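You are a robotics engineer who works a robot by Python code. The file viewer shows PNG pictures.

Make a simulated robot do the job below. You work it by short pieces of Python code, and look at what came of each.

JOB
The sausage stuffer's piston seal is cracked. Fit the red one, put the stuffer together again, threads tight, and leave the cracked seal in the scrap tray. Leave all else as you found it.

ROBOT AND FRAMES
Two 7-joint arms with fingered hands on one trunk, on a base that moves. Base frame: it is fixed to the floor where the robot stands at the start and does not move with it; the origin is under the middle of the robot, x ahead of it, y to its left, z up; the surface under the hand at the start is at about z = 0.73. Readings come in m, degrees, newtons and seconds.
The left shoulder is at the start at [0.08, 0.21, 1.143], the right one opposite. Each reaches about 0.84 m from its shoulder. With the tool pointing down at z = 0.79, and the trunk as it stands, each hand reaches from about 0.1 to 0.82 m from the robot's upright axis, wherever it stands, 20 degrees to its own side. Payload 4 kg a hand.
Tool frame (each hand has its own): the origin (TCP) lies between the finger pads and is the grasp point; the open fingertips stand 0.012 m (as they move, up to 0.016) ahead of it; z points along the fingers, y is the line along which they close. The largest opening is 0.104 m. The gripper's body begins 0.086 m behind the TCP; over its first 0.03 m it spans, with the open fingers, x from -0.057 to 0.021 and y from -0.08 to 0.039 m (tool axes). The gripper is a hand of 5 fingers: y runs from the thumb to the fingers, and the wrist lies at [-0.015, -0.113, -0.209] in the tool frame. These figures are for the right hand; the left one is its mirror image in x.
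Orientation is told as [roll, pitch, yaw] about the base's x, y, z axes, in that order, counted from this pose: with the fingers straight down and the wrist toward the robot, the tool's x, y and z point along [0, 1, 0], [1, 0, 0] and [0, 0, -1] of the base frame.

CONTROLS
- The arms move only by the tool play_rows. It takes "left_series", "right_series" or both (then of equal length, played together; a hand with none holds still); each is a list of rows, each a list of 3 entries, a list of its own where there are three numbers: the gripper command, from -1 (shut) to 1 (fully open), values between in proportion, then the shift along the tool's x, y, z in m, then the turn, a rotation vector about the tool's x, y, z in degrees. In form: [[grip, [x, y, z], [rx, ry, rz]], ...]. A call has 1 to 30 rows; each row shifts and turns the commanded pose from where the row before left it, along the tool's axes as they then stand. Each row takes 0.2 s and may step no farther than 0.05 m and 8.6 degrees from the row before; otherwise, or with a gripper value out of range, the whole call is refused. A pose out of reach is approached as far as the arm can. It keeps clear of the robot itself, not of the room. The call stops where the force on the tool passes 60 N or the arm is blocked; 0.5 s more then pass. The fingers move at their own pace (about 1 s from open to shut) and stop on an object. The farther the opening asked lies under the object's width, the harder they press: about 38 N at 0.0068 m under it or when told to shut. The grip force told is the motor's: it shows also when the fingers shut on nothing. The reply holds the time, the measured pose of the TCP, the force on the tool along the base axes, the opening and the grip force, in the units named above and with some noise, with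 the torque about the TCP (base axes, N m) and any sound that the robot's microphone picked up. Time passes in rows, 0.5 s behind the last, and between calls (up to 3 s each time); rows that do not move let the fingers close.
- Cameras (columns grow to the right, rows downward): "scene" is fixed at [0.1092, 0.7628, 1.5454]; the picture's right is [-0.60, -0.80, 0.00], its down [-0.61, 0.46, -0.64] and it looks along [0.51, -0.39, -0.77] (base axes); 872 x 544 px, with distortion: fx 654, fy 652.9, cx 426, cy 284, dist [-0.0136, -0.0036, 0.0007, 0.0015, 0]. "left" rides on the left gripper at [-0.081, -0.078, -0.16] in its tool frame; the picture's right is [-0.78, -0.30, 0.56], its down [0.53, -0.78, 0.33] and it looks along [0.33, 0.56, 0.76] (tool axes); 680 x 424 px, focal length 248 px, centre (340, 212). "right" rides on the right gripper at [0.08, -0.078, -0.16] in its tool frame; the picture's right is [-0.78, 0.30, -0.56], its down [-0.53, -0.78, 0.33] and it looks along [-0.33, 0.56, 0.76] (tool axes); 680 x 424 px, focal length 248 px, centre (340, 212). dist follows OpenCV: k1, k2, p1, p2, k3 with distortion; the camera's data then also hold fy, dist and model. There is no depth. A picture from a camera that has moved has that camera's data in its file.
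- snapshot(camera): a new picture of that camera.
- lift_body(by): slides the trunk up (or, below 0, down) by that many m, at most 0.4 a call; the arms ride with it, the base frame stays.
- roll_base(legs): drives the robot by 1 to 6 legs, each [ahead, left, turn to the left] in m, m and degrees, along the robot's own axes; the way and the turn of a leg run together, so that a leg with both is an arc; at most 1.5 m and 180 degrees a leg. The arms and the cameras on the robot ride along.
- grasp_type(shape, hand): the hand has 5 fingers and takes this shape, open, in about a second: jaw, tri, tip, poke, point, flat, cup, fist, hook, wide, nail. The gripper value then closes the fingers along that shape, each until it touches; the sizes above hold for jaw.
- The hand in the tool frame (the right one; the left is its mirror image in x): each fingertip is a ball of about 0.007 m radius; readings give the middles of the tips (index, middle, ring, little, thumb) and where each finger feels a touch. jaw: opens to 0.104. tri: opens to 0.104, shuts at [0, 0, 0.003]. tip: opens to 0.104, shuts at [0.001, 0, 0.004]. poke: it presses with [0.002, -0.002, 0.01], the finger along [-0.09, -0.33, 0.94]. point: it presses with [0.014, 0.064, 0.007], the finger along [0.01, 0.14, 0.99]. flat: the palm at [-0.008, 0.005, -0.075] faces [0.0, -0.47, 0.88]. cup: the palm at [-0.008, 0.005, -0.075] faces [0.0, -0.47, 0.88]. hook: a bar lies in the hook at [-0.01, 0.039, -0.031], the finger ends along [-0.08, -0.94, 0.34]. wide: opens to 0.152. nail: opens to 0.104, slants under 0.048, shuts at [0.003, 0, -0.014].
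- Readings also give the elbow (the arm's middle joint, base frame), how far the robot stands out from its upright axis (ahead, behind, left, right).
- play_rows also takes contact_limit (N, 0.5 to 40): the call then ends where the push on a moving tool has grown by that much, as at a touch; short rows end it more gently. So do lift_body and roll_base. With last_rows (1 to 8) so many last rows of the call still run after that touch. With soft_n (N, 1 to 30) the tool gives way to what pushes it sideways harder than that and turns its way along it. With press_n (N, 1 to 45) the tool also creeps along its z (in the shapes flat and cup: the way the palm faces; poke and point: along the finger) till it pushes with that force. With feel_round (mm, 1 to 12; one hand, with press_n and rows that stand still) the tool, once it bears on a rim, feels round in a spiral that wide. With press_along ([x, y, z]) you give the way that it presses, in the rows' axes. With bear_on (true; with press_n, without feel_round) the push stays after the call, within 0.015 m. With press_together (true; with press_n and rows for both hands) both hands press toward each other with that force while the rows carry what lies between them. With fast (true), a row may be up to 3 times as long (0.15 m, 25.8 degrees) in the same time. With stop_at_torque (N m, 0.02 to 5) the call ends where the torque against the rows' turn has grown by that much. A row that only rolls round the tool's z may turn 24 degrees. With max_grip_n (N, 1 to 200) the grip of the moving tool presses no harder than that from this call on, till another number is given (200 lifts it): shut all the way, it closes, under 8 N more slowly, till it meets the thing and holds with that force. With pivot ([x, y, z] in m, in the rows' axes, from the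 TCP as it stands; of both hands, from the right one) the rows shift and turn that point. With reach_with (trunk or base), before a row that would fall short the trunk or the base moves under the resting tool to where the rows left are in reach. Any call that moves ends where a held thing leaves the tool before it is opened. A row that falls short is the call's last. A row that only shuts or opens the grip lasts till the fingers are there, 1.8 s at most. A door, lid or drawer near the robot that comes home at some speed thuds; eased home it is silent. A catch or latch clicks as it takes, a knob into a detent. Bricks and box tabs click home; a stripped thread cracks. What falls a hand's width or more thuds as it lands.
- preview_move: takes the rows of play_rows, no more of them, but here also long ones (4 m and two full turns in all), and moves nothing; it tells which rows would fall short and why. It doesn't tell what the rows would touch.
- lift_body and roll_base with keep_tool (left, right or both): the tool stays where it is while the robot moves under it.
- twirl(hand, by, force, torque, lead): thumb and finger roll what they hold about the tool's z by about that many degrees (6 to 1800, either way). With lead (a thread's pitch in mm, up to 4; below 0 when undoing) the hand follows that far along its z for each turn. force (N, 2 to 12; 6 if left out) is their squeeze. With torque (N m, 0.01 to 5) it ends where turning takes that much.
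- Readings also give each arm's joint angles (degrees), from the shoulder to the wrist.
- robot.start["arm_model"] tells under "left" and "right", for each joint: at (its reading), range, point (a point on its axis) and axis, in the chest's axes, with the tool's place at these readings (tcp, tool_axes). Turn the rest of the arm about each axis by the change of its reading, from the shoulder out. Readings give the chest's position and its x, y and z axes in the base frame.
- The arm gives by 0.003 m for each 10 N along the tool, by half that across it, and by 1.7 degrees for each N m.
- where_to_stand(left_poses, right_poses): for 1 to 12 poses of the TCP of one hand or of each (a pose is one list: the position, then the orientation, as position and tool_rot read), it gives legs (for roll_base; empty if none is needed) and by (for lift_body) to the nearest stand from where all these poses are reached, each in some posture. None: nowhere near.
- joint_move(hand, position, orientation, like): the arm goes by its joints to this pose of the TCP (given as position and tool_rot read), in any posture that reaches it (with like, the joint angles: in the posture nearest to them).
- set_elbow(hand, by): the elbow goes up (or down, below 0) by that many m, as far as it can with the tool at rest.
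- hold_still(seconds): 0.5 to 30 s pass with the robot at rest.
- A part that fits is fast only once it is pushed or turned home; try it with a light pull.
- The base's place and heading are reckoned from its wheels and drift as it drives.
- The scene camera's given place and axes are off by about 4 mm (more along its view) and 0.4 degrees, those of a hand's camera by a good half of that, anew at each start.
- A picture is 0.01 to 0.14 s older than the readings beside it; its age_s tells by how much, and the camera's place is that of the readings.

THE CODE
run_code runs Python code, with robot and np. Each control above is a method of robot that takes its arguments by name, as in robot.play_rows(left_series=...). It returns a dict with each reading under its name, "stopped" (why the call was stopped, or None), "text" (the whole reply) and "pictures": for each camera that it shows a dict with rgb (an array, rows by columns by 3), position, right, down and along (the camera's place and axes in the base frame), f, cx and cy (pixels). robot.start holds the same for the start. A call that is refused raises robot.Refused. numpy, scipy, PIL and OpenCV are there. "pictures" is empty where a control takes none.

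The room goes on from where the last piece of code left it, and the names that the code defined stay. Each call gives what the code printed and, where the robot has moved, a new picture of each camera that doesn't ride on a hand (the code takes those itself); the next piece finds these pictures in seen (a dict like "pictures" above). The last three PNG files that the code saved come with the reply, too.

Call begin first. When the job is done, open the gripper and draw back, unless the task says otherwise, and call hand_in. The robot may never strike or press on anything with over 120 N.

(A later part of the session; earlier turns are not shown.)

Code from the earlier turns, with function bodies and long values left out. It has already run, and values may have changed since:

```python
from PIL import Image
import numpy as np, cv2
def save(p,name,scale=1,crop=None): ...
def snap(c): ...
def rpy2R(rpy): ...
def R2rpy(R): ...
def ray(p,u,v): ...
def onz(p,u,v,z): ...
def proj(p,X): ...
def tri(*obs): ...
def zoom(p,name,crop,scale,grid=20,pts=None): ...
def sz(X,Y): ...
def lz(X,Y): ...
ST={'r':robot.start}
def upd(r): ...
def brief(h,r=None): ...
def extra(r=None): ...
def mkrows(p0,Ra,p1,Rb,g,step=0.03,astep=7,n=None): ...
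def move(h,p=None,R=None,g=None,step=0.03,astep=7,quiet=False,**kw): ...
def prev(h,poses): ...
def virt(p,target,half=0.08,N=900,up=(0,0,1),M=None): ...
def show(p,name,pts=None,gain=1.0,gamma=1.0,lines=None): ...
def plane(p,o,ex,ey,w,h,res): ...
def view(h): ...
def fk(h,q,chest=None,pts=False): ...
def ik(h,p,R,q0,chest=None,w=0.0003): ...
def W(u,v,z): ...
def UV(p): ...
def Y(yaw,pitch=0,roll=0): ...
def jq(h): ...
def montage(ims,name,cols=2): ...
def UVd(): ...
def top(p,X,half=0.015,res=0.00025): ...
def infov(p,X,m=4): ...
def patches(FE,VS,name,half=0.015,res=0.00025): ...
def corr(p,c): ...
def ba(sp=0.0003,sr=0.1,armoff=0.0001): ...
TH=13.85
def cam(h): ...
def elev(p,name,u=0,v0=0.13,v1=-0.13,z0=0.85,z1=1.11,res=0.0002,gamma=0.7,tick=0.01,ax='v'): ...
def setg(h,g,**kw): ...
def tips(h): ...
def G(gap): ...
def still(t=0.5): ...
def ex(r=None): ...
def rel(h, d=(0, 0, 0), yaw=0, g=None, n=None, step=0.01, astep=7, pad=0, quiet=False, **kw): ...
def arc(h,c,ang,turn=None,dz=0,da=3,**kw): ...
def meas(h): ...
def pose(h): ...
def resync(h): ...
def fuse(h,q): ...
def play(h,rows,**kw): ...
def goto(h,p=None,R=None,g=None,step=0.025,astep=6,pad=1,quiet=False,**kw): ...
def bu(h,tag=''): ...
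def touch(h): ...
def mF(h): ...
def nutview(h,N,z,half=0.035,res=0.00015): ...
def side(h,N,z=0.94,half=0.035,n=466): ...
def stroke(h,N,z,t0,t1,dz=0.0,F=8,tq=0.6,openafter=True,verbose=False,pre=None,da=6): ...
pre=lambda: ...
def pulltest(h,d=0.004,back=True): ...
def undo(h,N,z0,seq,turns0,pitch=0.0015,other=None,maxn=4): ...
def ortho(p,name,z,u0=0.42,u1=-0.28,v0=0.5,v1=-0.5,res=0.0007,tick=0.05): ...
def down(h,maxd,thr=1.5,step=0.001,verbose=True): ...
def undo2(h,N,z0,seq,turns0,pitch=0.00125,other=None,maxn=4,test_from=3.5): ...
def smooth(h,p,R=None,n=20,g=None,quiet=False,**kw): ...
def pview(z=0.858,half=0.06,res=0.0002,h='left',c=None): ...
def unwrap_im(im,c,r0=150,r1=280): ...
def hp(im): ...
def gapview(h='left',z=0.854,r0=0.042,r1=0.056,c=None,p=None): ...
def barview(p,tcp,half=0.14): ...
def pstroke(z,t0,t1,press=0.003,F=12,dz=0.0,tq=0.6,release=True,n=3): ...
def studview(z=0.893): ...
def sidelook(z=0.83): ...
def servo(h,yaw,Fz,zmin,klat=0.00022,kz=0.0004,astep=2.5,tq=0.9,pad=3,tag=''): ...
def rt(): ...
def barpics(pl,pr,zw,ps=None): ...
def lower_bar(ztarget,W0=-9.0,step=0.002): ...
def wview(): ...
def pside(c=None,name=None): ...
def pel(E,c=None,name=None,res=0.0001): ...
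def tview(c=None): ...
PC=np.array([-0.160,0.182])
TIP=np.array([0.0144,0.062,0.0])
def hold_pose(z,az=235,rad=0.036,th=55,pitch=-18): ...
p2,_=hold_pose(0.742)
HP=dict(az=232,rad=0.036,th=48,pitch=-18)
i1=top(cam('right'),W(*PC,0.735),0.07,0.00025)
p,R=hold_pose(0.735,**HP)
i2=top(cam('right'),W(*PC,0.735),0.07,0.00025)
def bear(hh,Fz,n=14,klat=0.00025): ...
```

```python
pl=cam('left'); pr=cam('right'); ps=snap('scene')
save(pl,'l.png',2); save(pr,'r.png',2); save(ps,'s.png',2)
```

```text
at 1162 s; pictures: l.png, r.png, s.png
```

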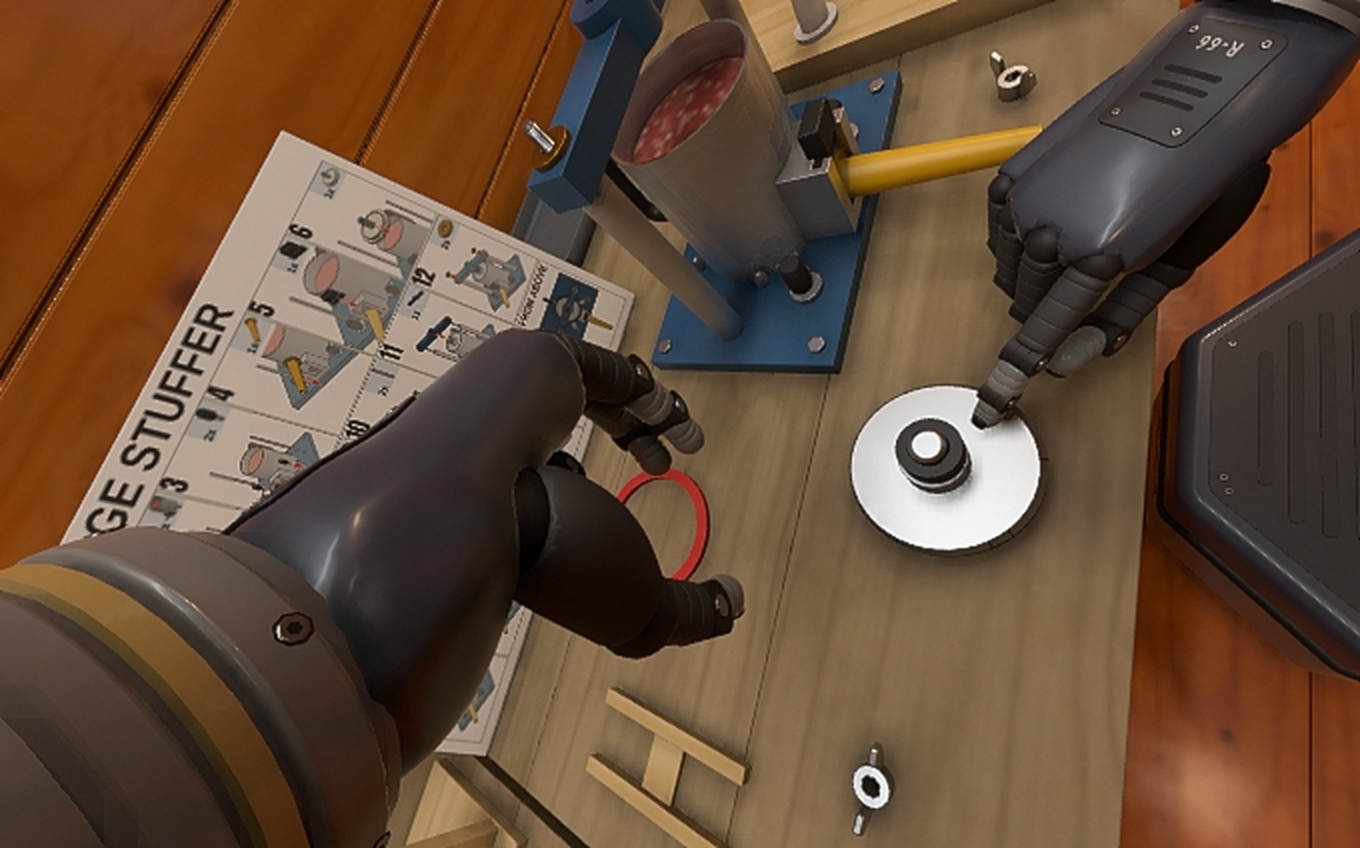

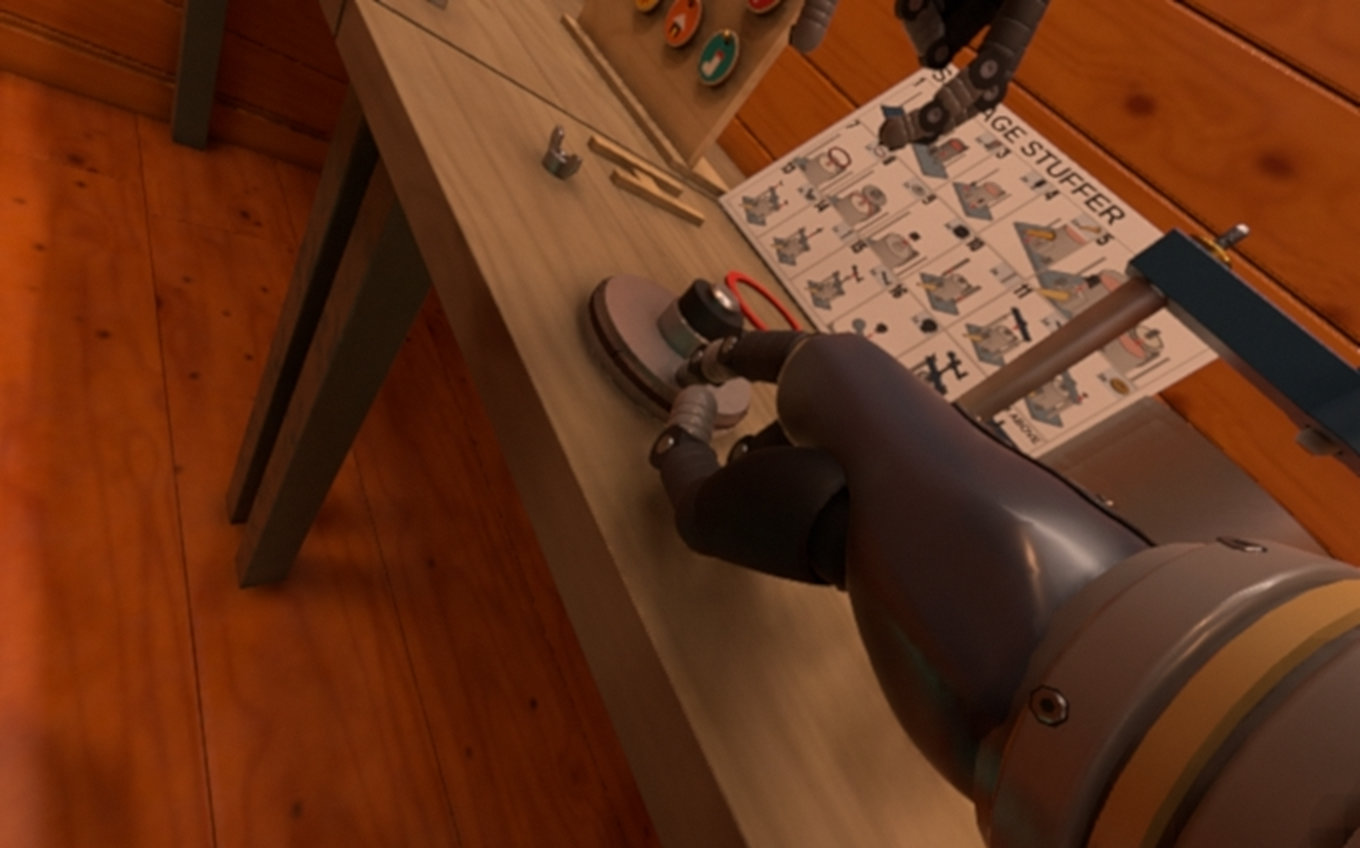

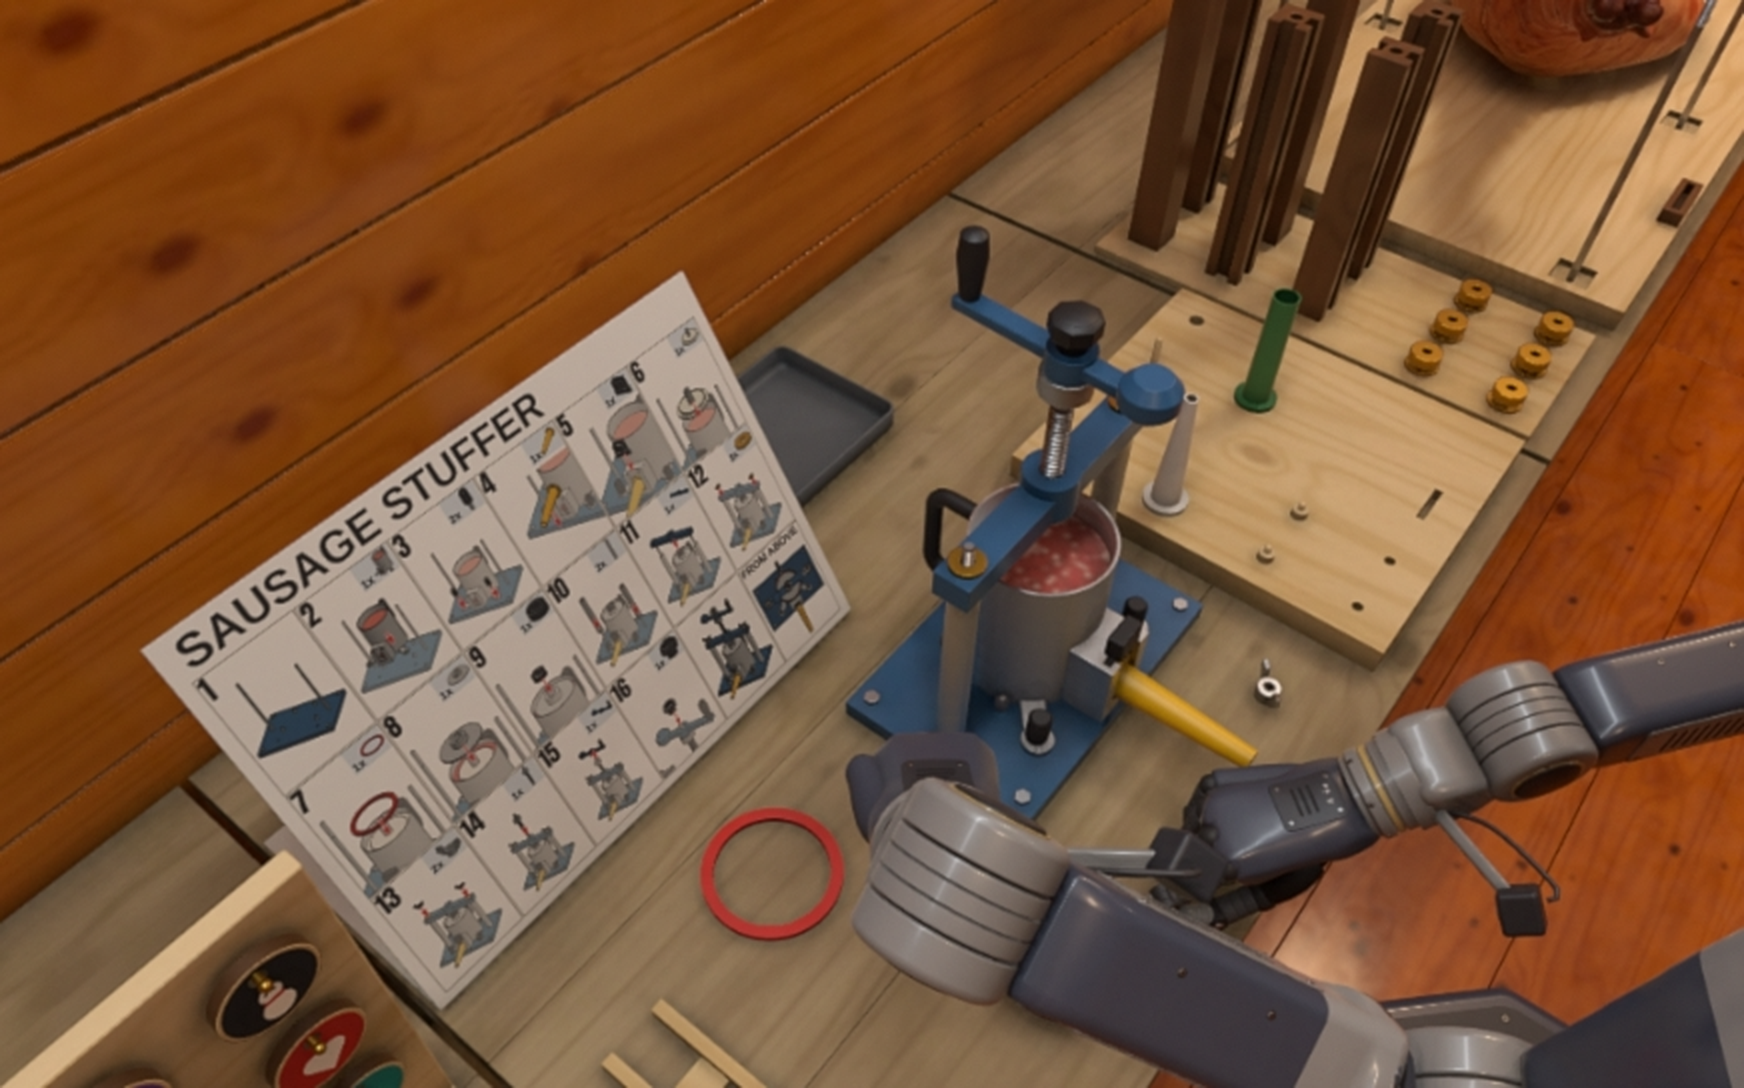

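```python
h='left'
im=top(pl,W(*PC,0.735),0.06,0.0002);im[300,::6]=(0,255,0);im[::6,300]=(0,255,0)
im2=top(pl,W(*PC,0.7635),0.06,0.0002);im2[300,::6]=(0,255,0);im2[::6,300]=(0,255,0)
goto(h,W(PC[0],PC[1]+0.01,0.83),Y(-70),quiet=True,contact_limit=6)
goto(h,W(*PC,0.795),Y(-70),contact_limit=5)
pl=cam('left'); pr=cam('right')
im3=top(pl,W(*PC,0.735),0.06,0.0002);im3[300,::6]=(0,255,0);im3[::6,300]=(0,255,0)
montage([im,im2,im3],'m.png',3)
save(pl,'l.png',2); save(pr,'r.png',2)
```

```text
l uvz [-0.1597  0.1823  0.7948] d [ 0.7  0.7 -0.6] rp [ 0.1 -0.1] th -70.0 F [0.1 0.1 0.5] M [-0.02 -0.03 -0.02] gap 0.0493 gf 0.1 
  > right_touch: [[0.0143, 0.061, 0.0038], -, -, -, -]
at 1169 s; pictures: scene, m.png, l.png, r.png
```

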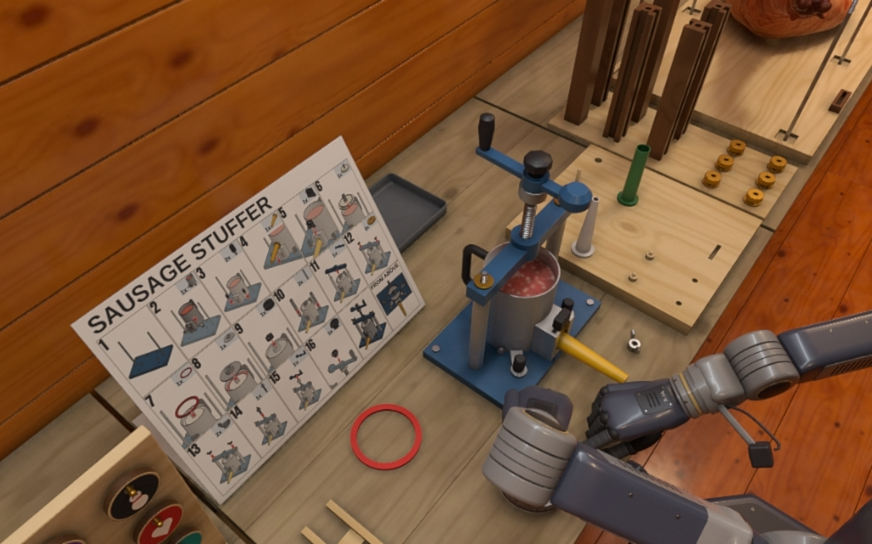

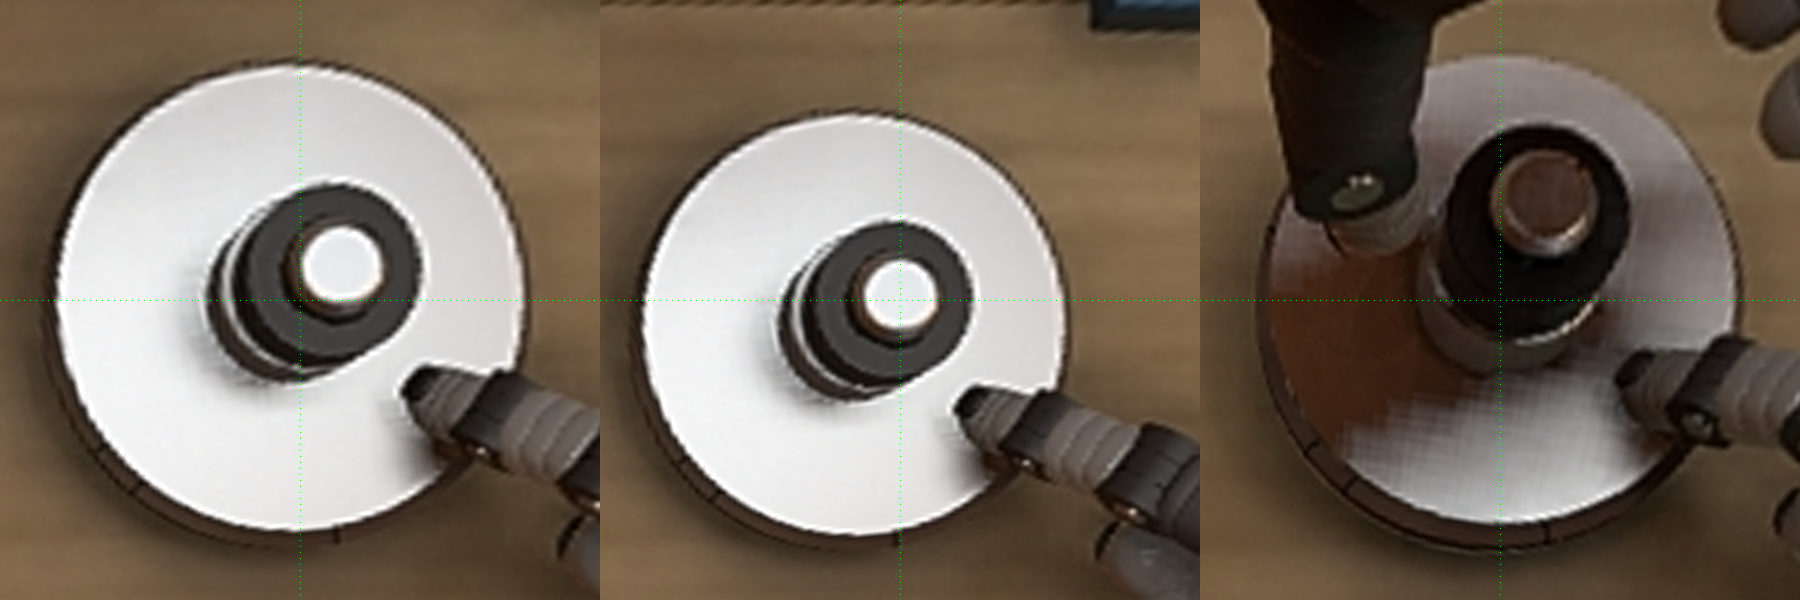

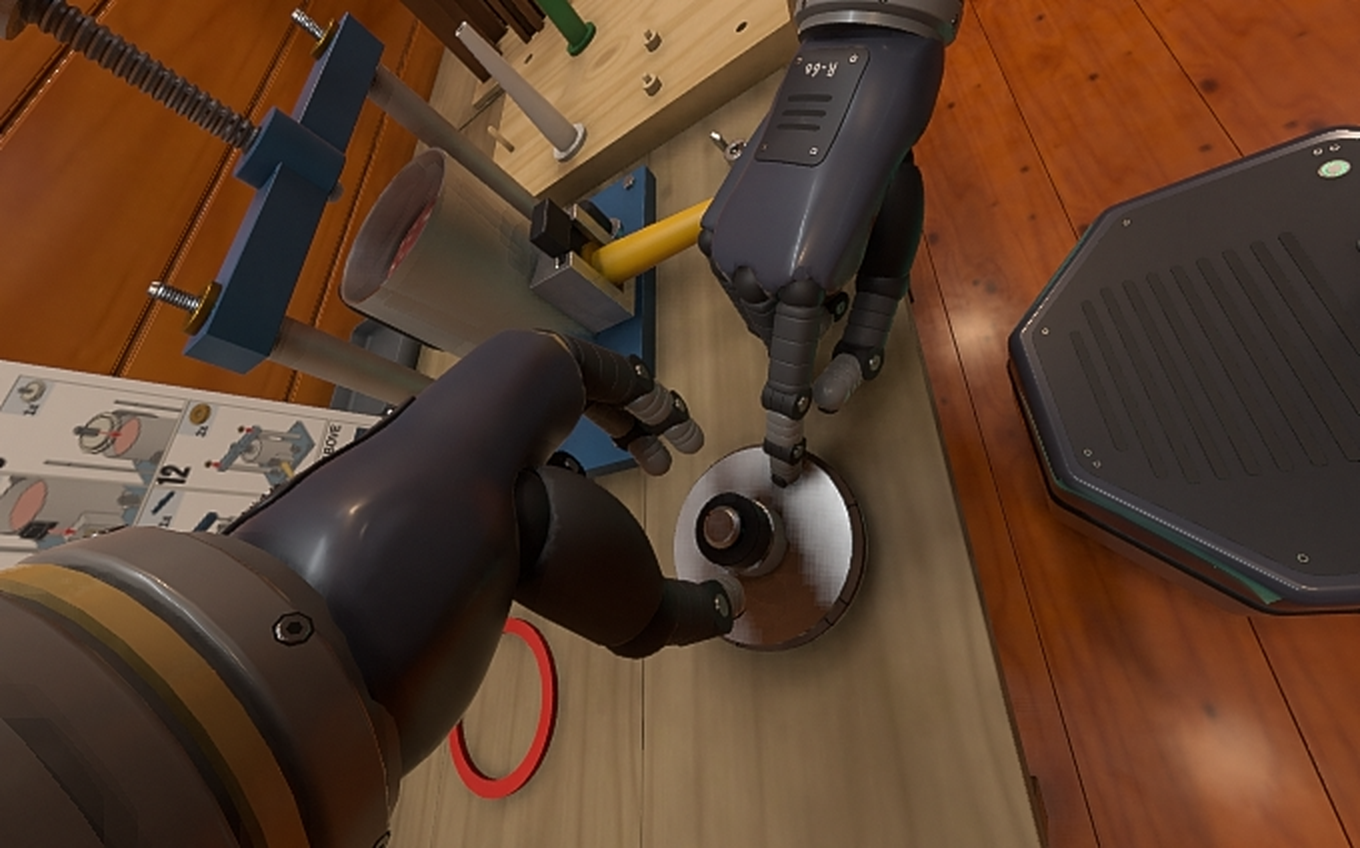

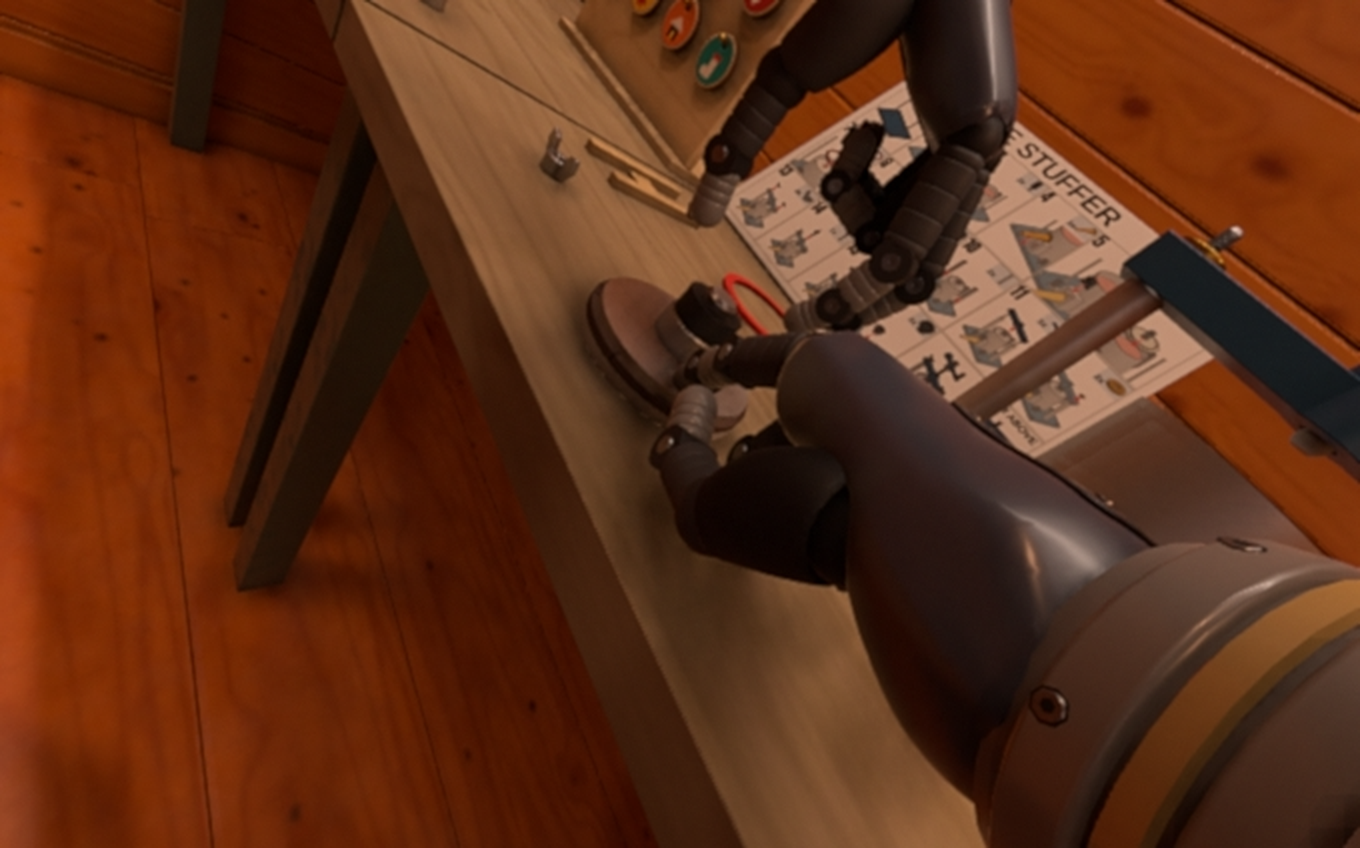

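```python
PC=np.array([-0.159,0.1825])
goto(h,W(*PC,0.76),Y(-75),contact_limit=4)
print(mF('right') if 'right_mean force' in ST['r'] else '')
setg(h,-1,max_grip_n=25); still(0.6); bu(h); print(mF(h),mF('right'),touch(h))
servo(h,0,0,0.757);servo(h,0,0,0.757)
p0=cam('left');q0=cam('right')
for i in range(5):
    r=servo(h,5,0,0.757); print('   R',mF('right'),r['right_moment'])
p1=cam('left');q1=cam('right')
montage([top(p0,W(*PC,0.735),0.06,0.0002),top(p1,W(*PC,0.735),0.06,0.0002)],'m.png',2)
save(q1,'r.png',2)
```

```text
l uvz [-0.159   0.1822  0.7598] d [ 0.1 -0.8 -0.6] rp [0. 0.] th -74.8 F [0.2 0.8 0.1] M [0.02 0.04 0.02] gap 0.0493 gf 0.0 
  > right_touch: [[0.0139, 0.062, 0.0027], -, -, -, -]

 l uvz [-0.159   0.1822  0.7598] d [ 0.3 -0.8 -0.6] rp [-0.2 -0.2] th -74.8 F [ 0.8 -0.2 -0.9] M [-0.01 -0.01  0.01] gap 0.0222 gf 17.9 
[ 0.35 -0.21  0.18] [ 0.12  0.34 17.44] [[-0.008, 0.0118, 0.0037], [0.0074, 0.0127, 0.0023], None, None, [-0.0008, -0.0158, 0.0026]]
 th -74.8 m [-0.1586  0.1814  0.7592] F [-0.06 -0.48  0.09] Mz -0.04 gap 0.0222 gf 17.2  
 th -74.8 m [-0.1587  0.1814  0.7592] F [ 0.77 -0.4  -0.11] Mz 0.01 gap 0.0222 gf 17.9  
 th -70.2 m [-0.159   0.1816  0.7591] F [-0.98  0.2  -0.54] Mz -0.08 gap 0.02 gf 24.6  
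   R [ 0.01  0.19 17.33] [0.98, -0.29, 0.01]
 th -65.0 m [-0.1585  0.1817  0.7591] F [-0.94 -0.07  0.07] Mz -0.06 gap 0.0196 gf 24.9  
   R [ 0.56  0.35 17.08] [1.05, -0.23, -0.03]
 th -60.1 m [-0.1588  0.1817  0.7593] F [ 0.03  0.55 -0.23] Mz -0.06 gap 0.0208 gf 19.9  
   R [ 0.37 -0.49 17.75] [1.05, -0.29, -0.02]
 th -55.0 m [-0.159   0.1817  0.7592] F [-0.34  0.84 -0.14] Mz -0.05 gap 0.0195 gf 25.3  
   R [-0.45 -0.48 18.02] [1.0, -0.3, -0.02]
 th -50.2 m [-0.1588  0.1823  0.7602] F [-0.4   0.98 -0.16] Mz -0.04 gap 0.0195 gf 24.8  
   R [ 0.22 -0.89 17.62] [1.05, -0.29, -0.02]
at 1182 s; pictures: scene, m.png, r.png
```

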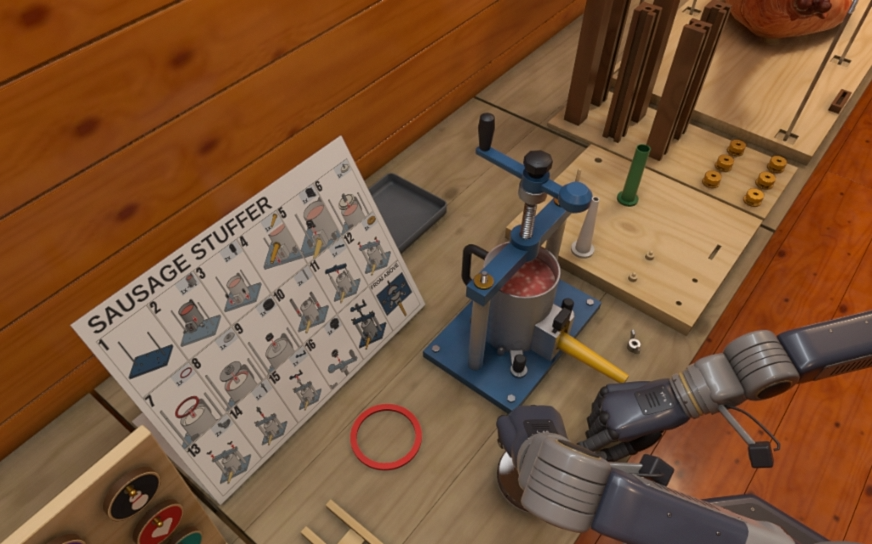

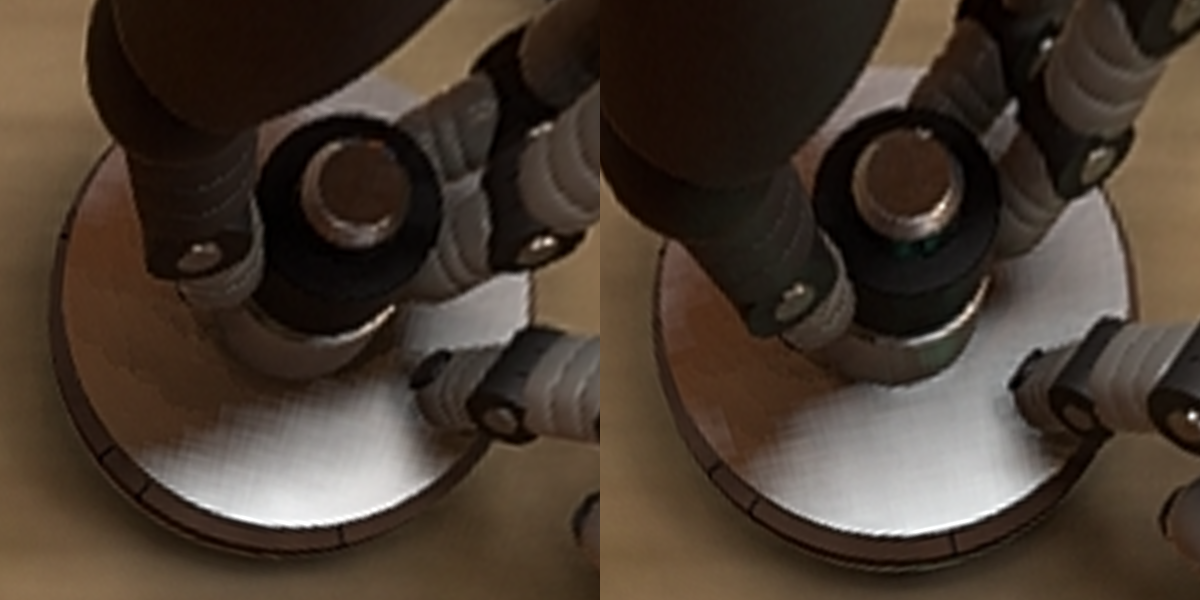

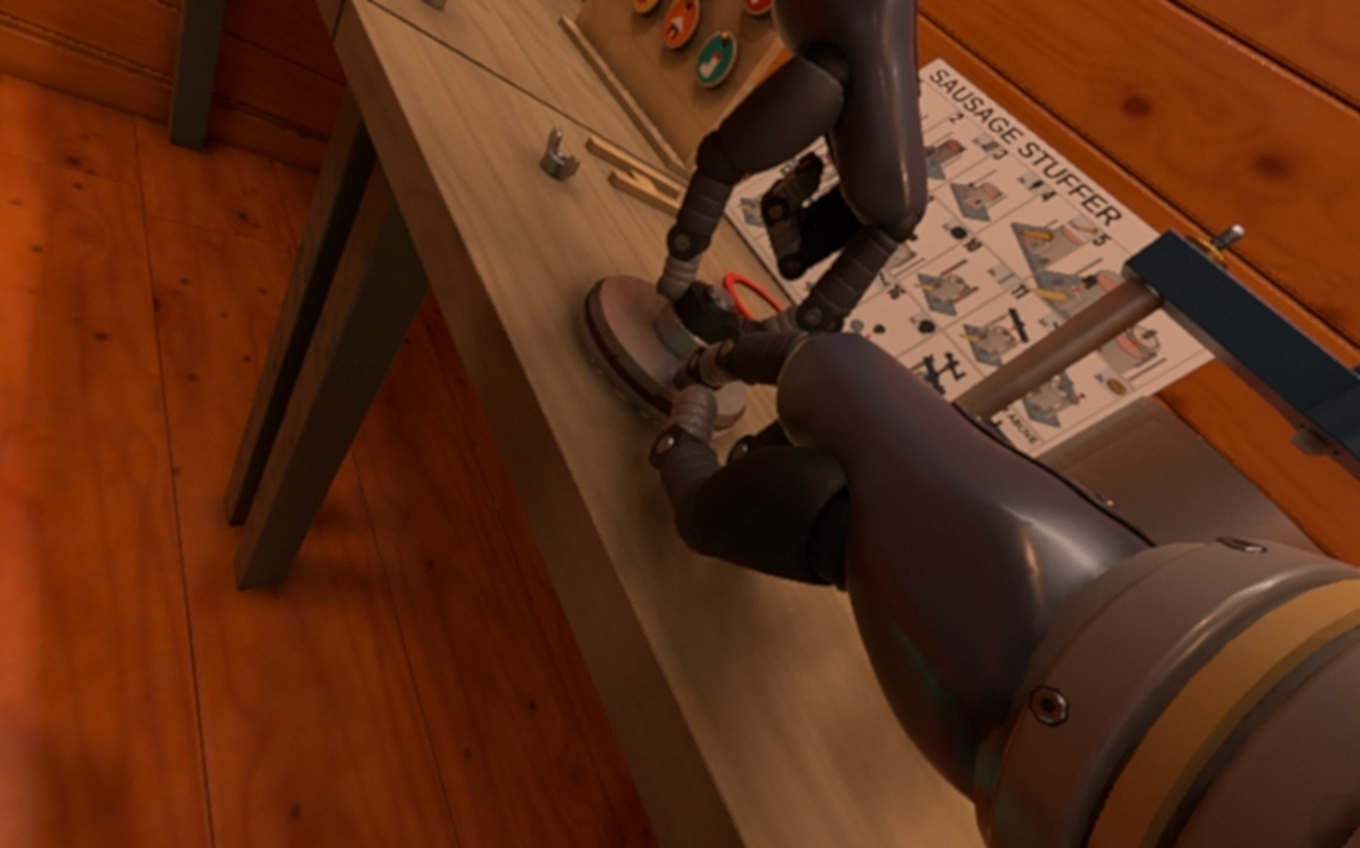

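```python
setg(h,-1,max_grip_n=10)
for i in range(4):
    r=servo(h,12,0,0.757,astep=4); print('   R',mF('right'))
    if r['stopped']: break
setg(h,G(0.046))
goto(h,W(*PC,0.7605),Y(-50),quiet=True,astep=8)
def nutside(pr,name=None):
    return virt(pr,W(*PC,0.757),half=0.03,N=450)['rgb']
q2=cam('right')
def nstroke(z,t0=-75,t1=0,F=8,dz=0.0,op=True,tq=0.5,gap=0.046):
    goto(h,W(*PC,z),Y(t0),g=G(gap),astep=8.5,quiet=True,pad=1)
    setg(h,-1,max_grip_n=F);g0=ST['r'][h+'_finger_gap'];t=touch(h)
    r=rel(h,(0,0,dz),yaw=t1-t0,astep=7.5,stop_at_torque=tq,quiet=True,pad=3)
    print('z %.4f g0 %.4f gap %.4f th %.0f'%(z,g0,r[h+'_finger_gap'],r[h+'_tool_rot'][2]-TH),'F',mF(h) if h+'_mean force' in r else None,'Mz',r[h+'_moment'][2],'R',r['right_wrist_force'],r['stopped'] or '',[l for l in r['text'].split('\n') if 'sound' in l or 'heard' in l] or '')
    if op and not r['stopped']: setg(h,G(gap))
    return r
for i in range(4):
    r=nstroke(0.7605,dz=0.0004)
    if r['stopped']:break
goto(h,W(*PC,0.7605),Y(-50),quiet=True,astep=8)
q3=cam('right');p3=cam('left')
montage([nutside(pr),nutside(q2),nutside(q3),top(p3,W(*PC,0.735),0.06,0.00027)],'m.png',4)
```

```text
th -38.4 m [-0.1587  0.182   0.7606] F [-0.42  0.83  0.28] Mz -0.09 gap 0.0226 gf 10.2  
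   R [-0.1  -0.31 17.16]
 th -26.1 m [-0.1585  0.1845  0.7614] F [-0.45  0.55  0.03] Mz -0.06 gap 0.0215 gf 9.7  
   R [ 0.66 -0.35 16.78]
 th -14.3 m [-0.1587  0.1844  0.7614] F [-0.22  1.4  -0.28] Mz -0.08 gap 0.0211 gf 10.1  
   R [ 0.27 -0.7  17.86]
 th -2.3 m [-0.1588  0.1846  0.7613] F [-0.46  1.75  0.1 ] Mz -0.08 gap 0.0228 gf 9.7  
   R [-0.04 -0.57 17.52]
z 0.7605 g0 0.0258 gap 0.0211 th 0 F [0.31 8.61 0.27] Mz -0.11 R [0.7, -6.2, 18.5]  
z 0.7605 g0 0.0220 gap 0.0204 th 0 F [-2.35  5.91 -0.1 ] Mz -0.12 R [1.9, -2.8, 17.5]  
z 0.7605 g0 0.0257 gap 0.0208 th 0 F [-0.81  8.69  0.09] Mz -0.12 R [1.5, -6.3, 19.1]  
z 0.7605 g0 0.0234 gap 0.0183 th 0 F [-0.17  9.24  0.07] Mz -0.13 R [0.9, -5.5, 18.8]
at 1230 s; pictures: scene, m.png
```

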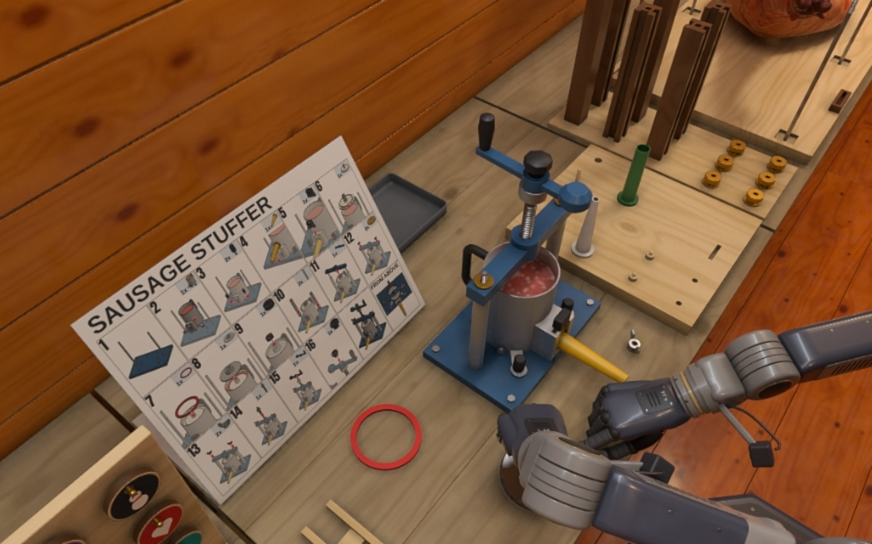

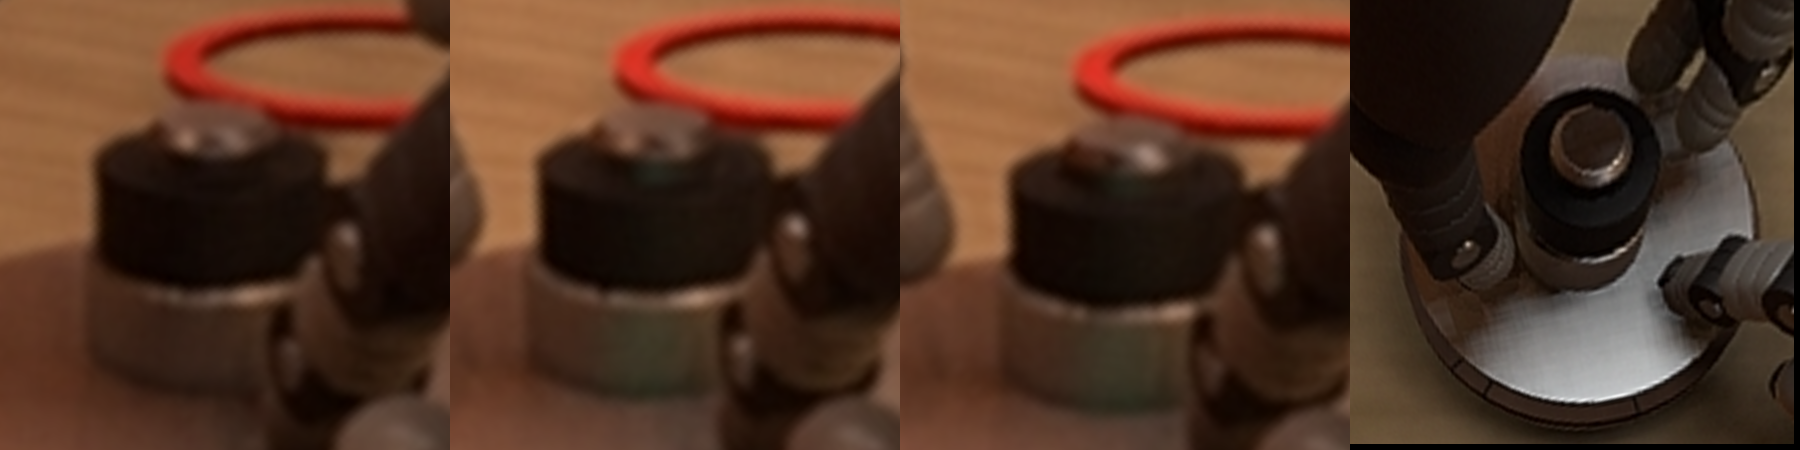

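```python
def pside2(back=True):
    p0,R0=pose(h)
    goto(h,W(*PC,0.80),None,quiet=True)
    goto(h,W(PC[0]+0.035,PC[1]+0.095,0.83),Y(-10,-30),quiet=True,astep=8)
    goto(h,W(PC[0]+0.04,PC[1]+0.085,0.778),Y(-10,-55),quiet=True,contact_limit=5)
    E=cam('left')
    goto(h,W(PC[0]+0.035,PC[1]+0.095,0.83),Y(-10,-30),quiet=True,astep=8)
    if back: goto(h,W(*PC,0.80),Y(-50),quiet=True,astep=8)
    return E
E1=pside2()
pel(E1,PC,'e.png',res=0.00008); save(E1,'l.png',2)
```

```text
at 1239 s; pictures: scene, e.png, l.png
```

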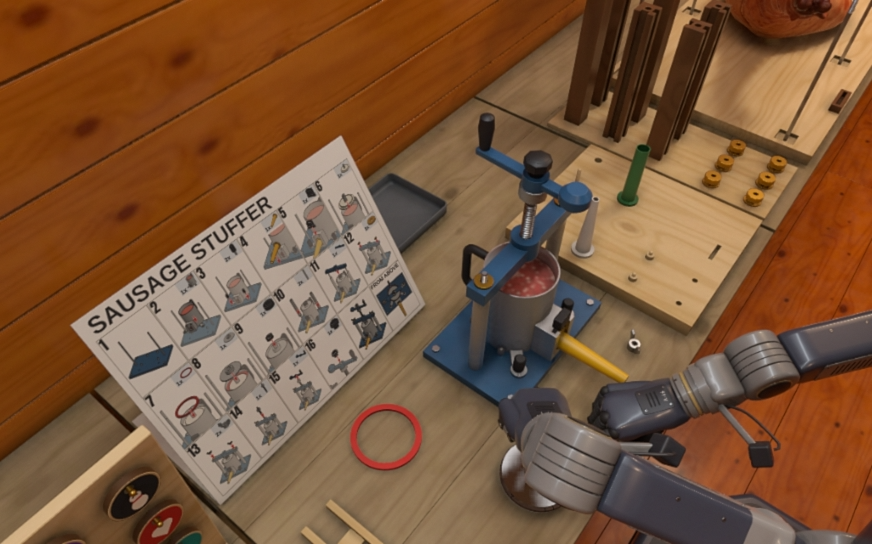

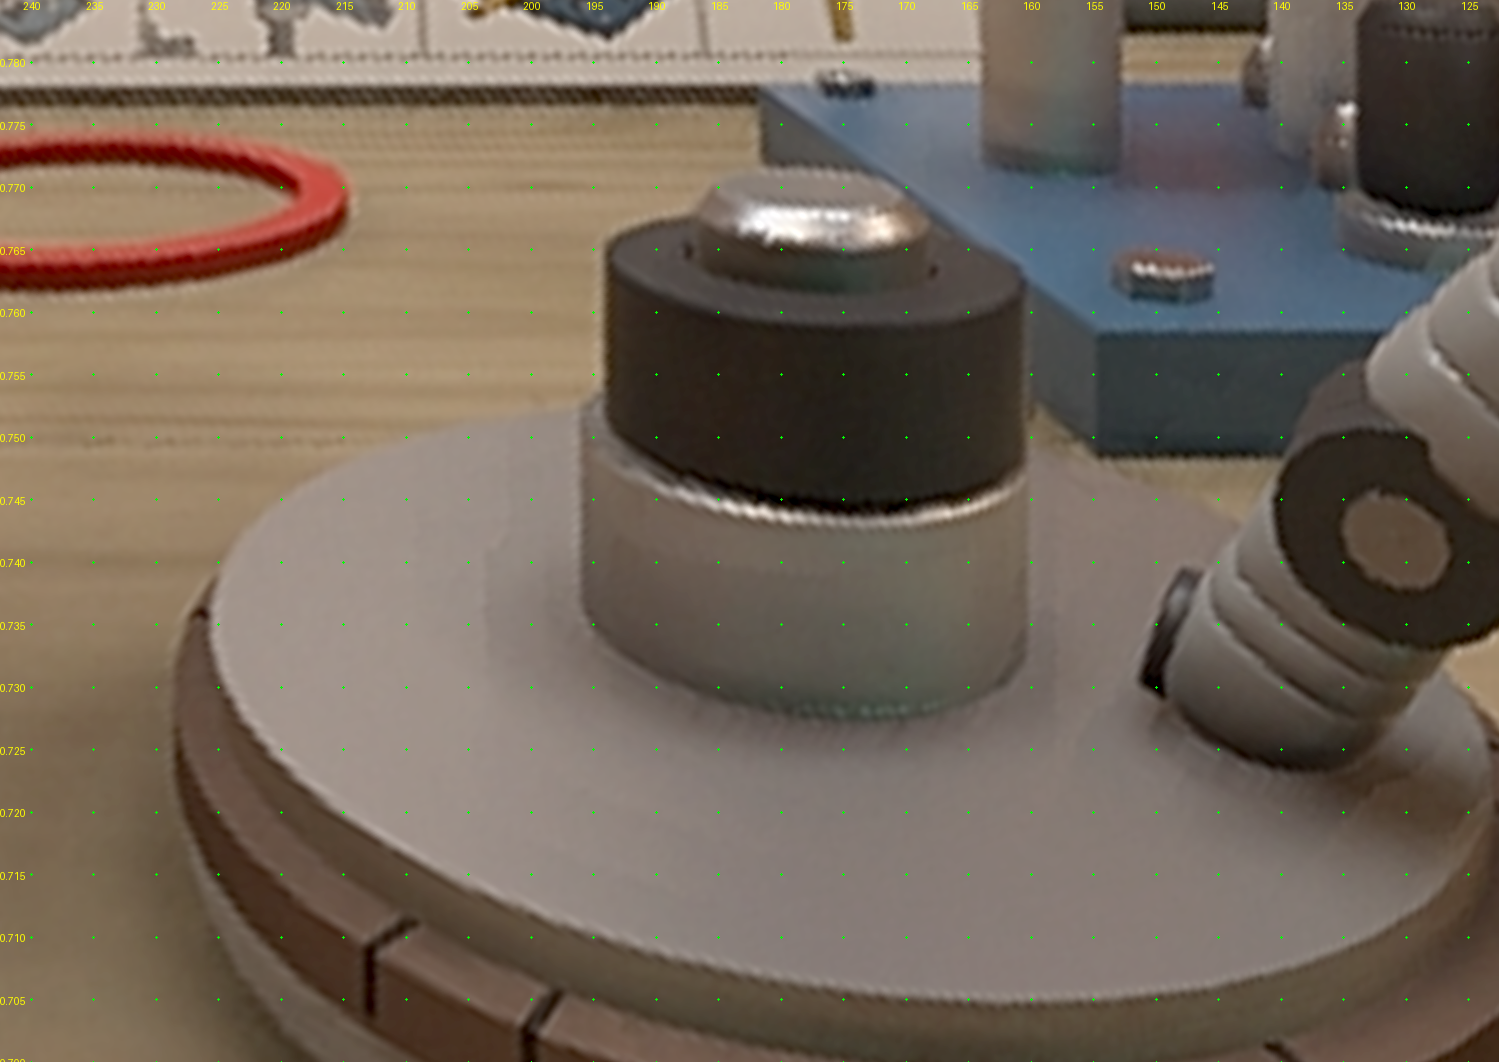

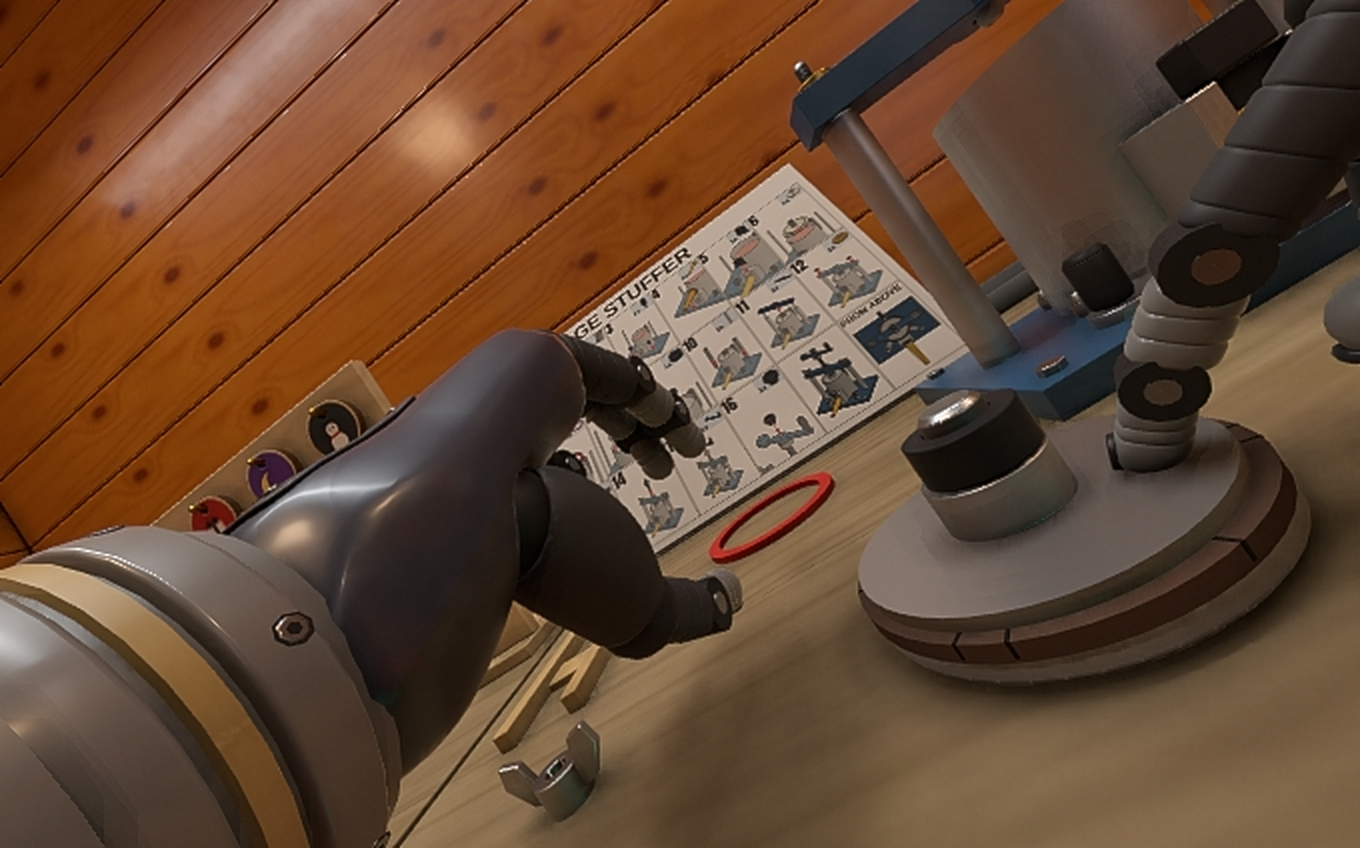

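```python
pl=cam('left')
im=top(pl,W(*PC,0.735),0.06,0.0002);im[300,::6]=(0,255,0);im[::6,300]=(0,255,0)
Image.fromarray(im).save('m.png')
goto(h,W(*PC,0.76),Y(-60),contact_limit=4,quiet=True)
setg(h,-1,max_grip_n=20); still(0.6)
servo(h,0,0,0.757);servo(h,0,0,0.757)
for sg in (1,-1):
    for tq in (0.05,0.08,0.12,0.16,0.22,0.3):
        m0=ST['r']['left_moment'][2];t0=ST['r']['left_tool_rot'][2]-TH
        r=rel(h,yaw=sg*12,astep=3,stop_at_torque=tq,quiet=True)
        print('dir',sg,'tq',tq,'m0',m0,'m1',r['left_moment'][2],'th %.1f>%.1f'%(t0,r['left_tool_rot'][2]-TH),r['stopped'],r['left_wrist_force'],r['right_wrist_force'])
        st=r['stopped']
        still(1.5);servo(h,0,0,0.757)
        if not st: break
```

```text
th -59.8 m [-0.159   0.181   0.7606] F [ 2.26 -1.1   0.11] Mz 0.01 gap 0.0193 gf 20.2  
 th -59.8 m [-0.1589  0.1808  0.7604] F [ 0.72 -0.75  2.15] Mz 0.01 gap 0.0193 gf 20.3  
 l uvz [-0.1586  0.181   0.7606] d [0. 0. 0.] rp [-0.3 -0.4] th -55.4 F [-0.6 -1.6  1.6] M [-0.05 -0.07 -0.09] gap 0.0188 gf 16.2 STOP stopped in row 3 (left hand): the torque grew by the amount asked; the commanded pose is now the measured one
  > left_touch: [[-0.0088, 0.014, 0.0043], [0.0055, 0.012, 0.0095], -, -, [0.0, -0.0151, 0.0033]]
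  > right_touch: [[0.0143, 0.0534, 0.0066], -, -, -, -]
  > stopped in row 3 (left hand): the torque grew by the amount asked; the commanded pose is now the measured one
dir 1 tq 0.05 m0 0.01 m1 -0.09 th -59.8>-55.4 stopped in row 3 (left hand): the torque grew by the amount asked; the commanded pose is now the measured one [-0.2, -1.7, 1.6] [1.2, 1.6, 7.0]
 th -55.2 m [-0.1586  0.1813  0.7602] F [0.15 0.67 0.38] Mz -0.06 gap 0.0187 gf 17.0  
dir 1 tq 0.08 m0 -0.06 m1 -0.1 th -55.2>-43.6 None [-1.5, 0.3, -0.7] [1.4, -0.2, 2.9]
 th -43.6 m [-0.1582  0.1817  0.7599] F [-1.28  0.61  0.34] Mz -0.05 gap 0.0184 gf 19.9  
 l uvz [-0.1589  0.1816  0.7612] d [0. 0. 0.] rp [-0.2 -0.5] th -51.2 F [ 0.  -0.3  0.1] M [-0.03 -0.01  0.03] gap 0.0188 gf 18.4 STOP stopped in row 4 (left hand): the torque grew by the amount asked; the commanded pose is now the measured one
  > left_touch: [[-0.0098, 0.0142, 0.0041], [0.0049, 0.0117, 0.0072], -, -, [-0.0003, -0.0145, 0.0033]]
  > right_touch: [[0.0147, 0.0602, 0.0044], -, -, -, -]
  > stopped in row 4 (left hand): the torque grew by the amount asked; the commanded pose is now the measured one
dir -1 tq 0.05 m0 -0.05 m1 0.03 th -43.6>-51.1 stopped in row 4 (left hand): the torque grew by the amount asked; the commanded pose is now the measured one [0.1, -0.3, 0.1] [0.2, 0.2, 2.2]
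 th -51.1 m [-0.1588  0.182   0.7611] F [-0.16 -1.41  0.7 ] Mz 0.03 gap 0.0194 gf 14.0  
dir -1 tq 0.08 m0 0.03 m1 0.09 th -51.1>-63.0 None [2.3, 0.0, 1.3] [-0.9, -0.1, 1.6]
 th -63.1 m [-0.1579  0.1816  0.7604] F [ 0.   -0.16 -0.75] Mz 0.05 gap 0.0178 gf 19.7
at 1262 s; pictures: scene, m.png
```

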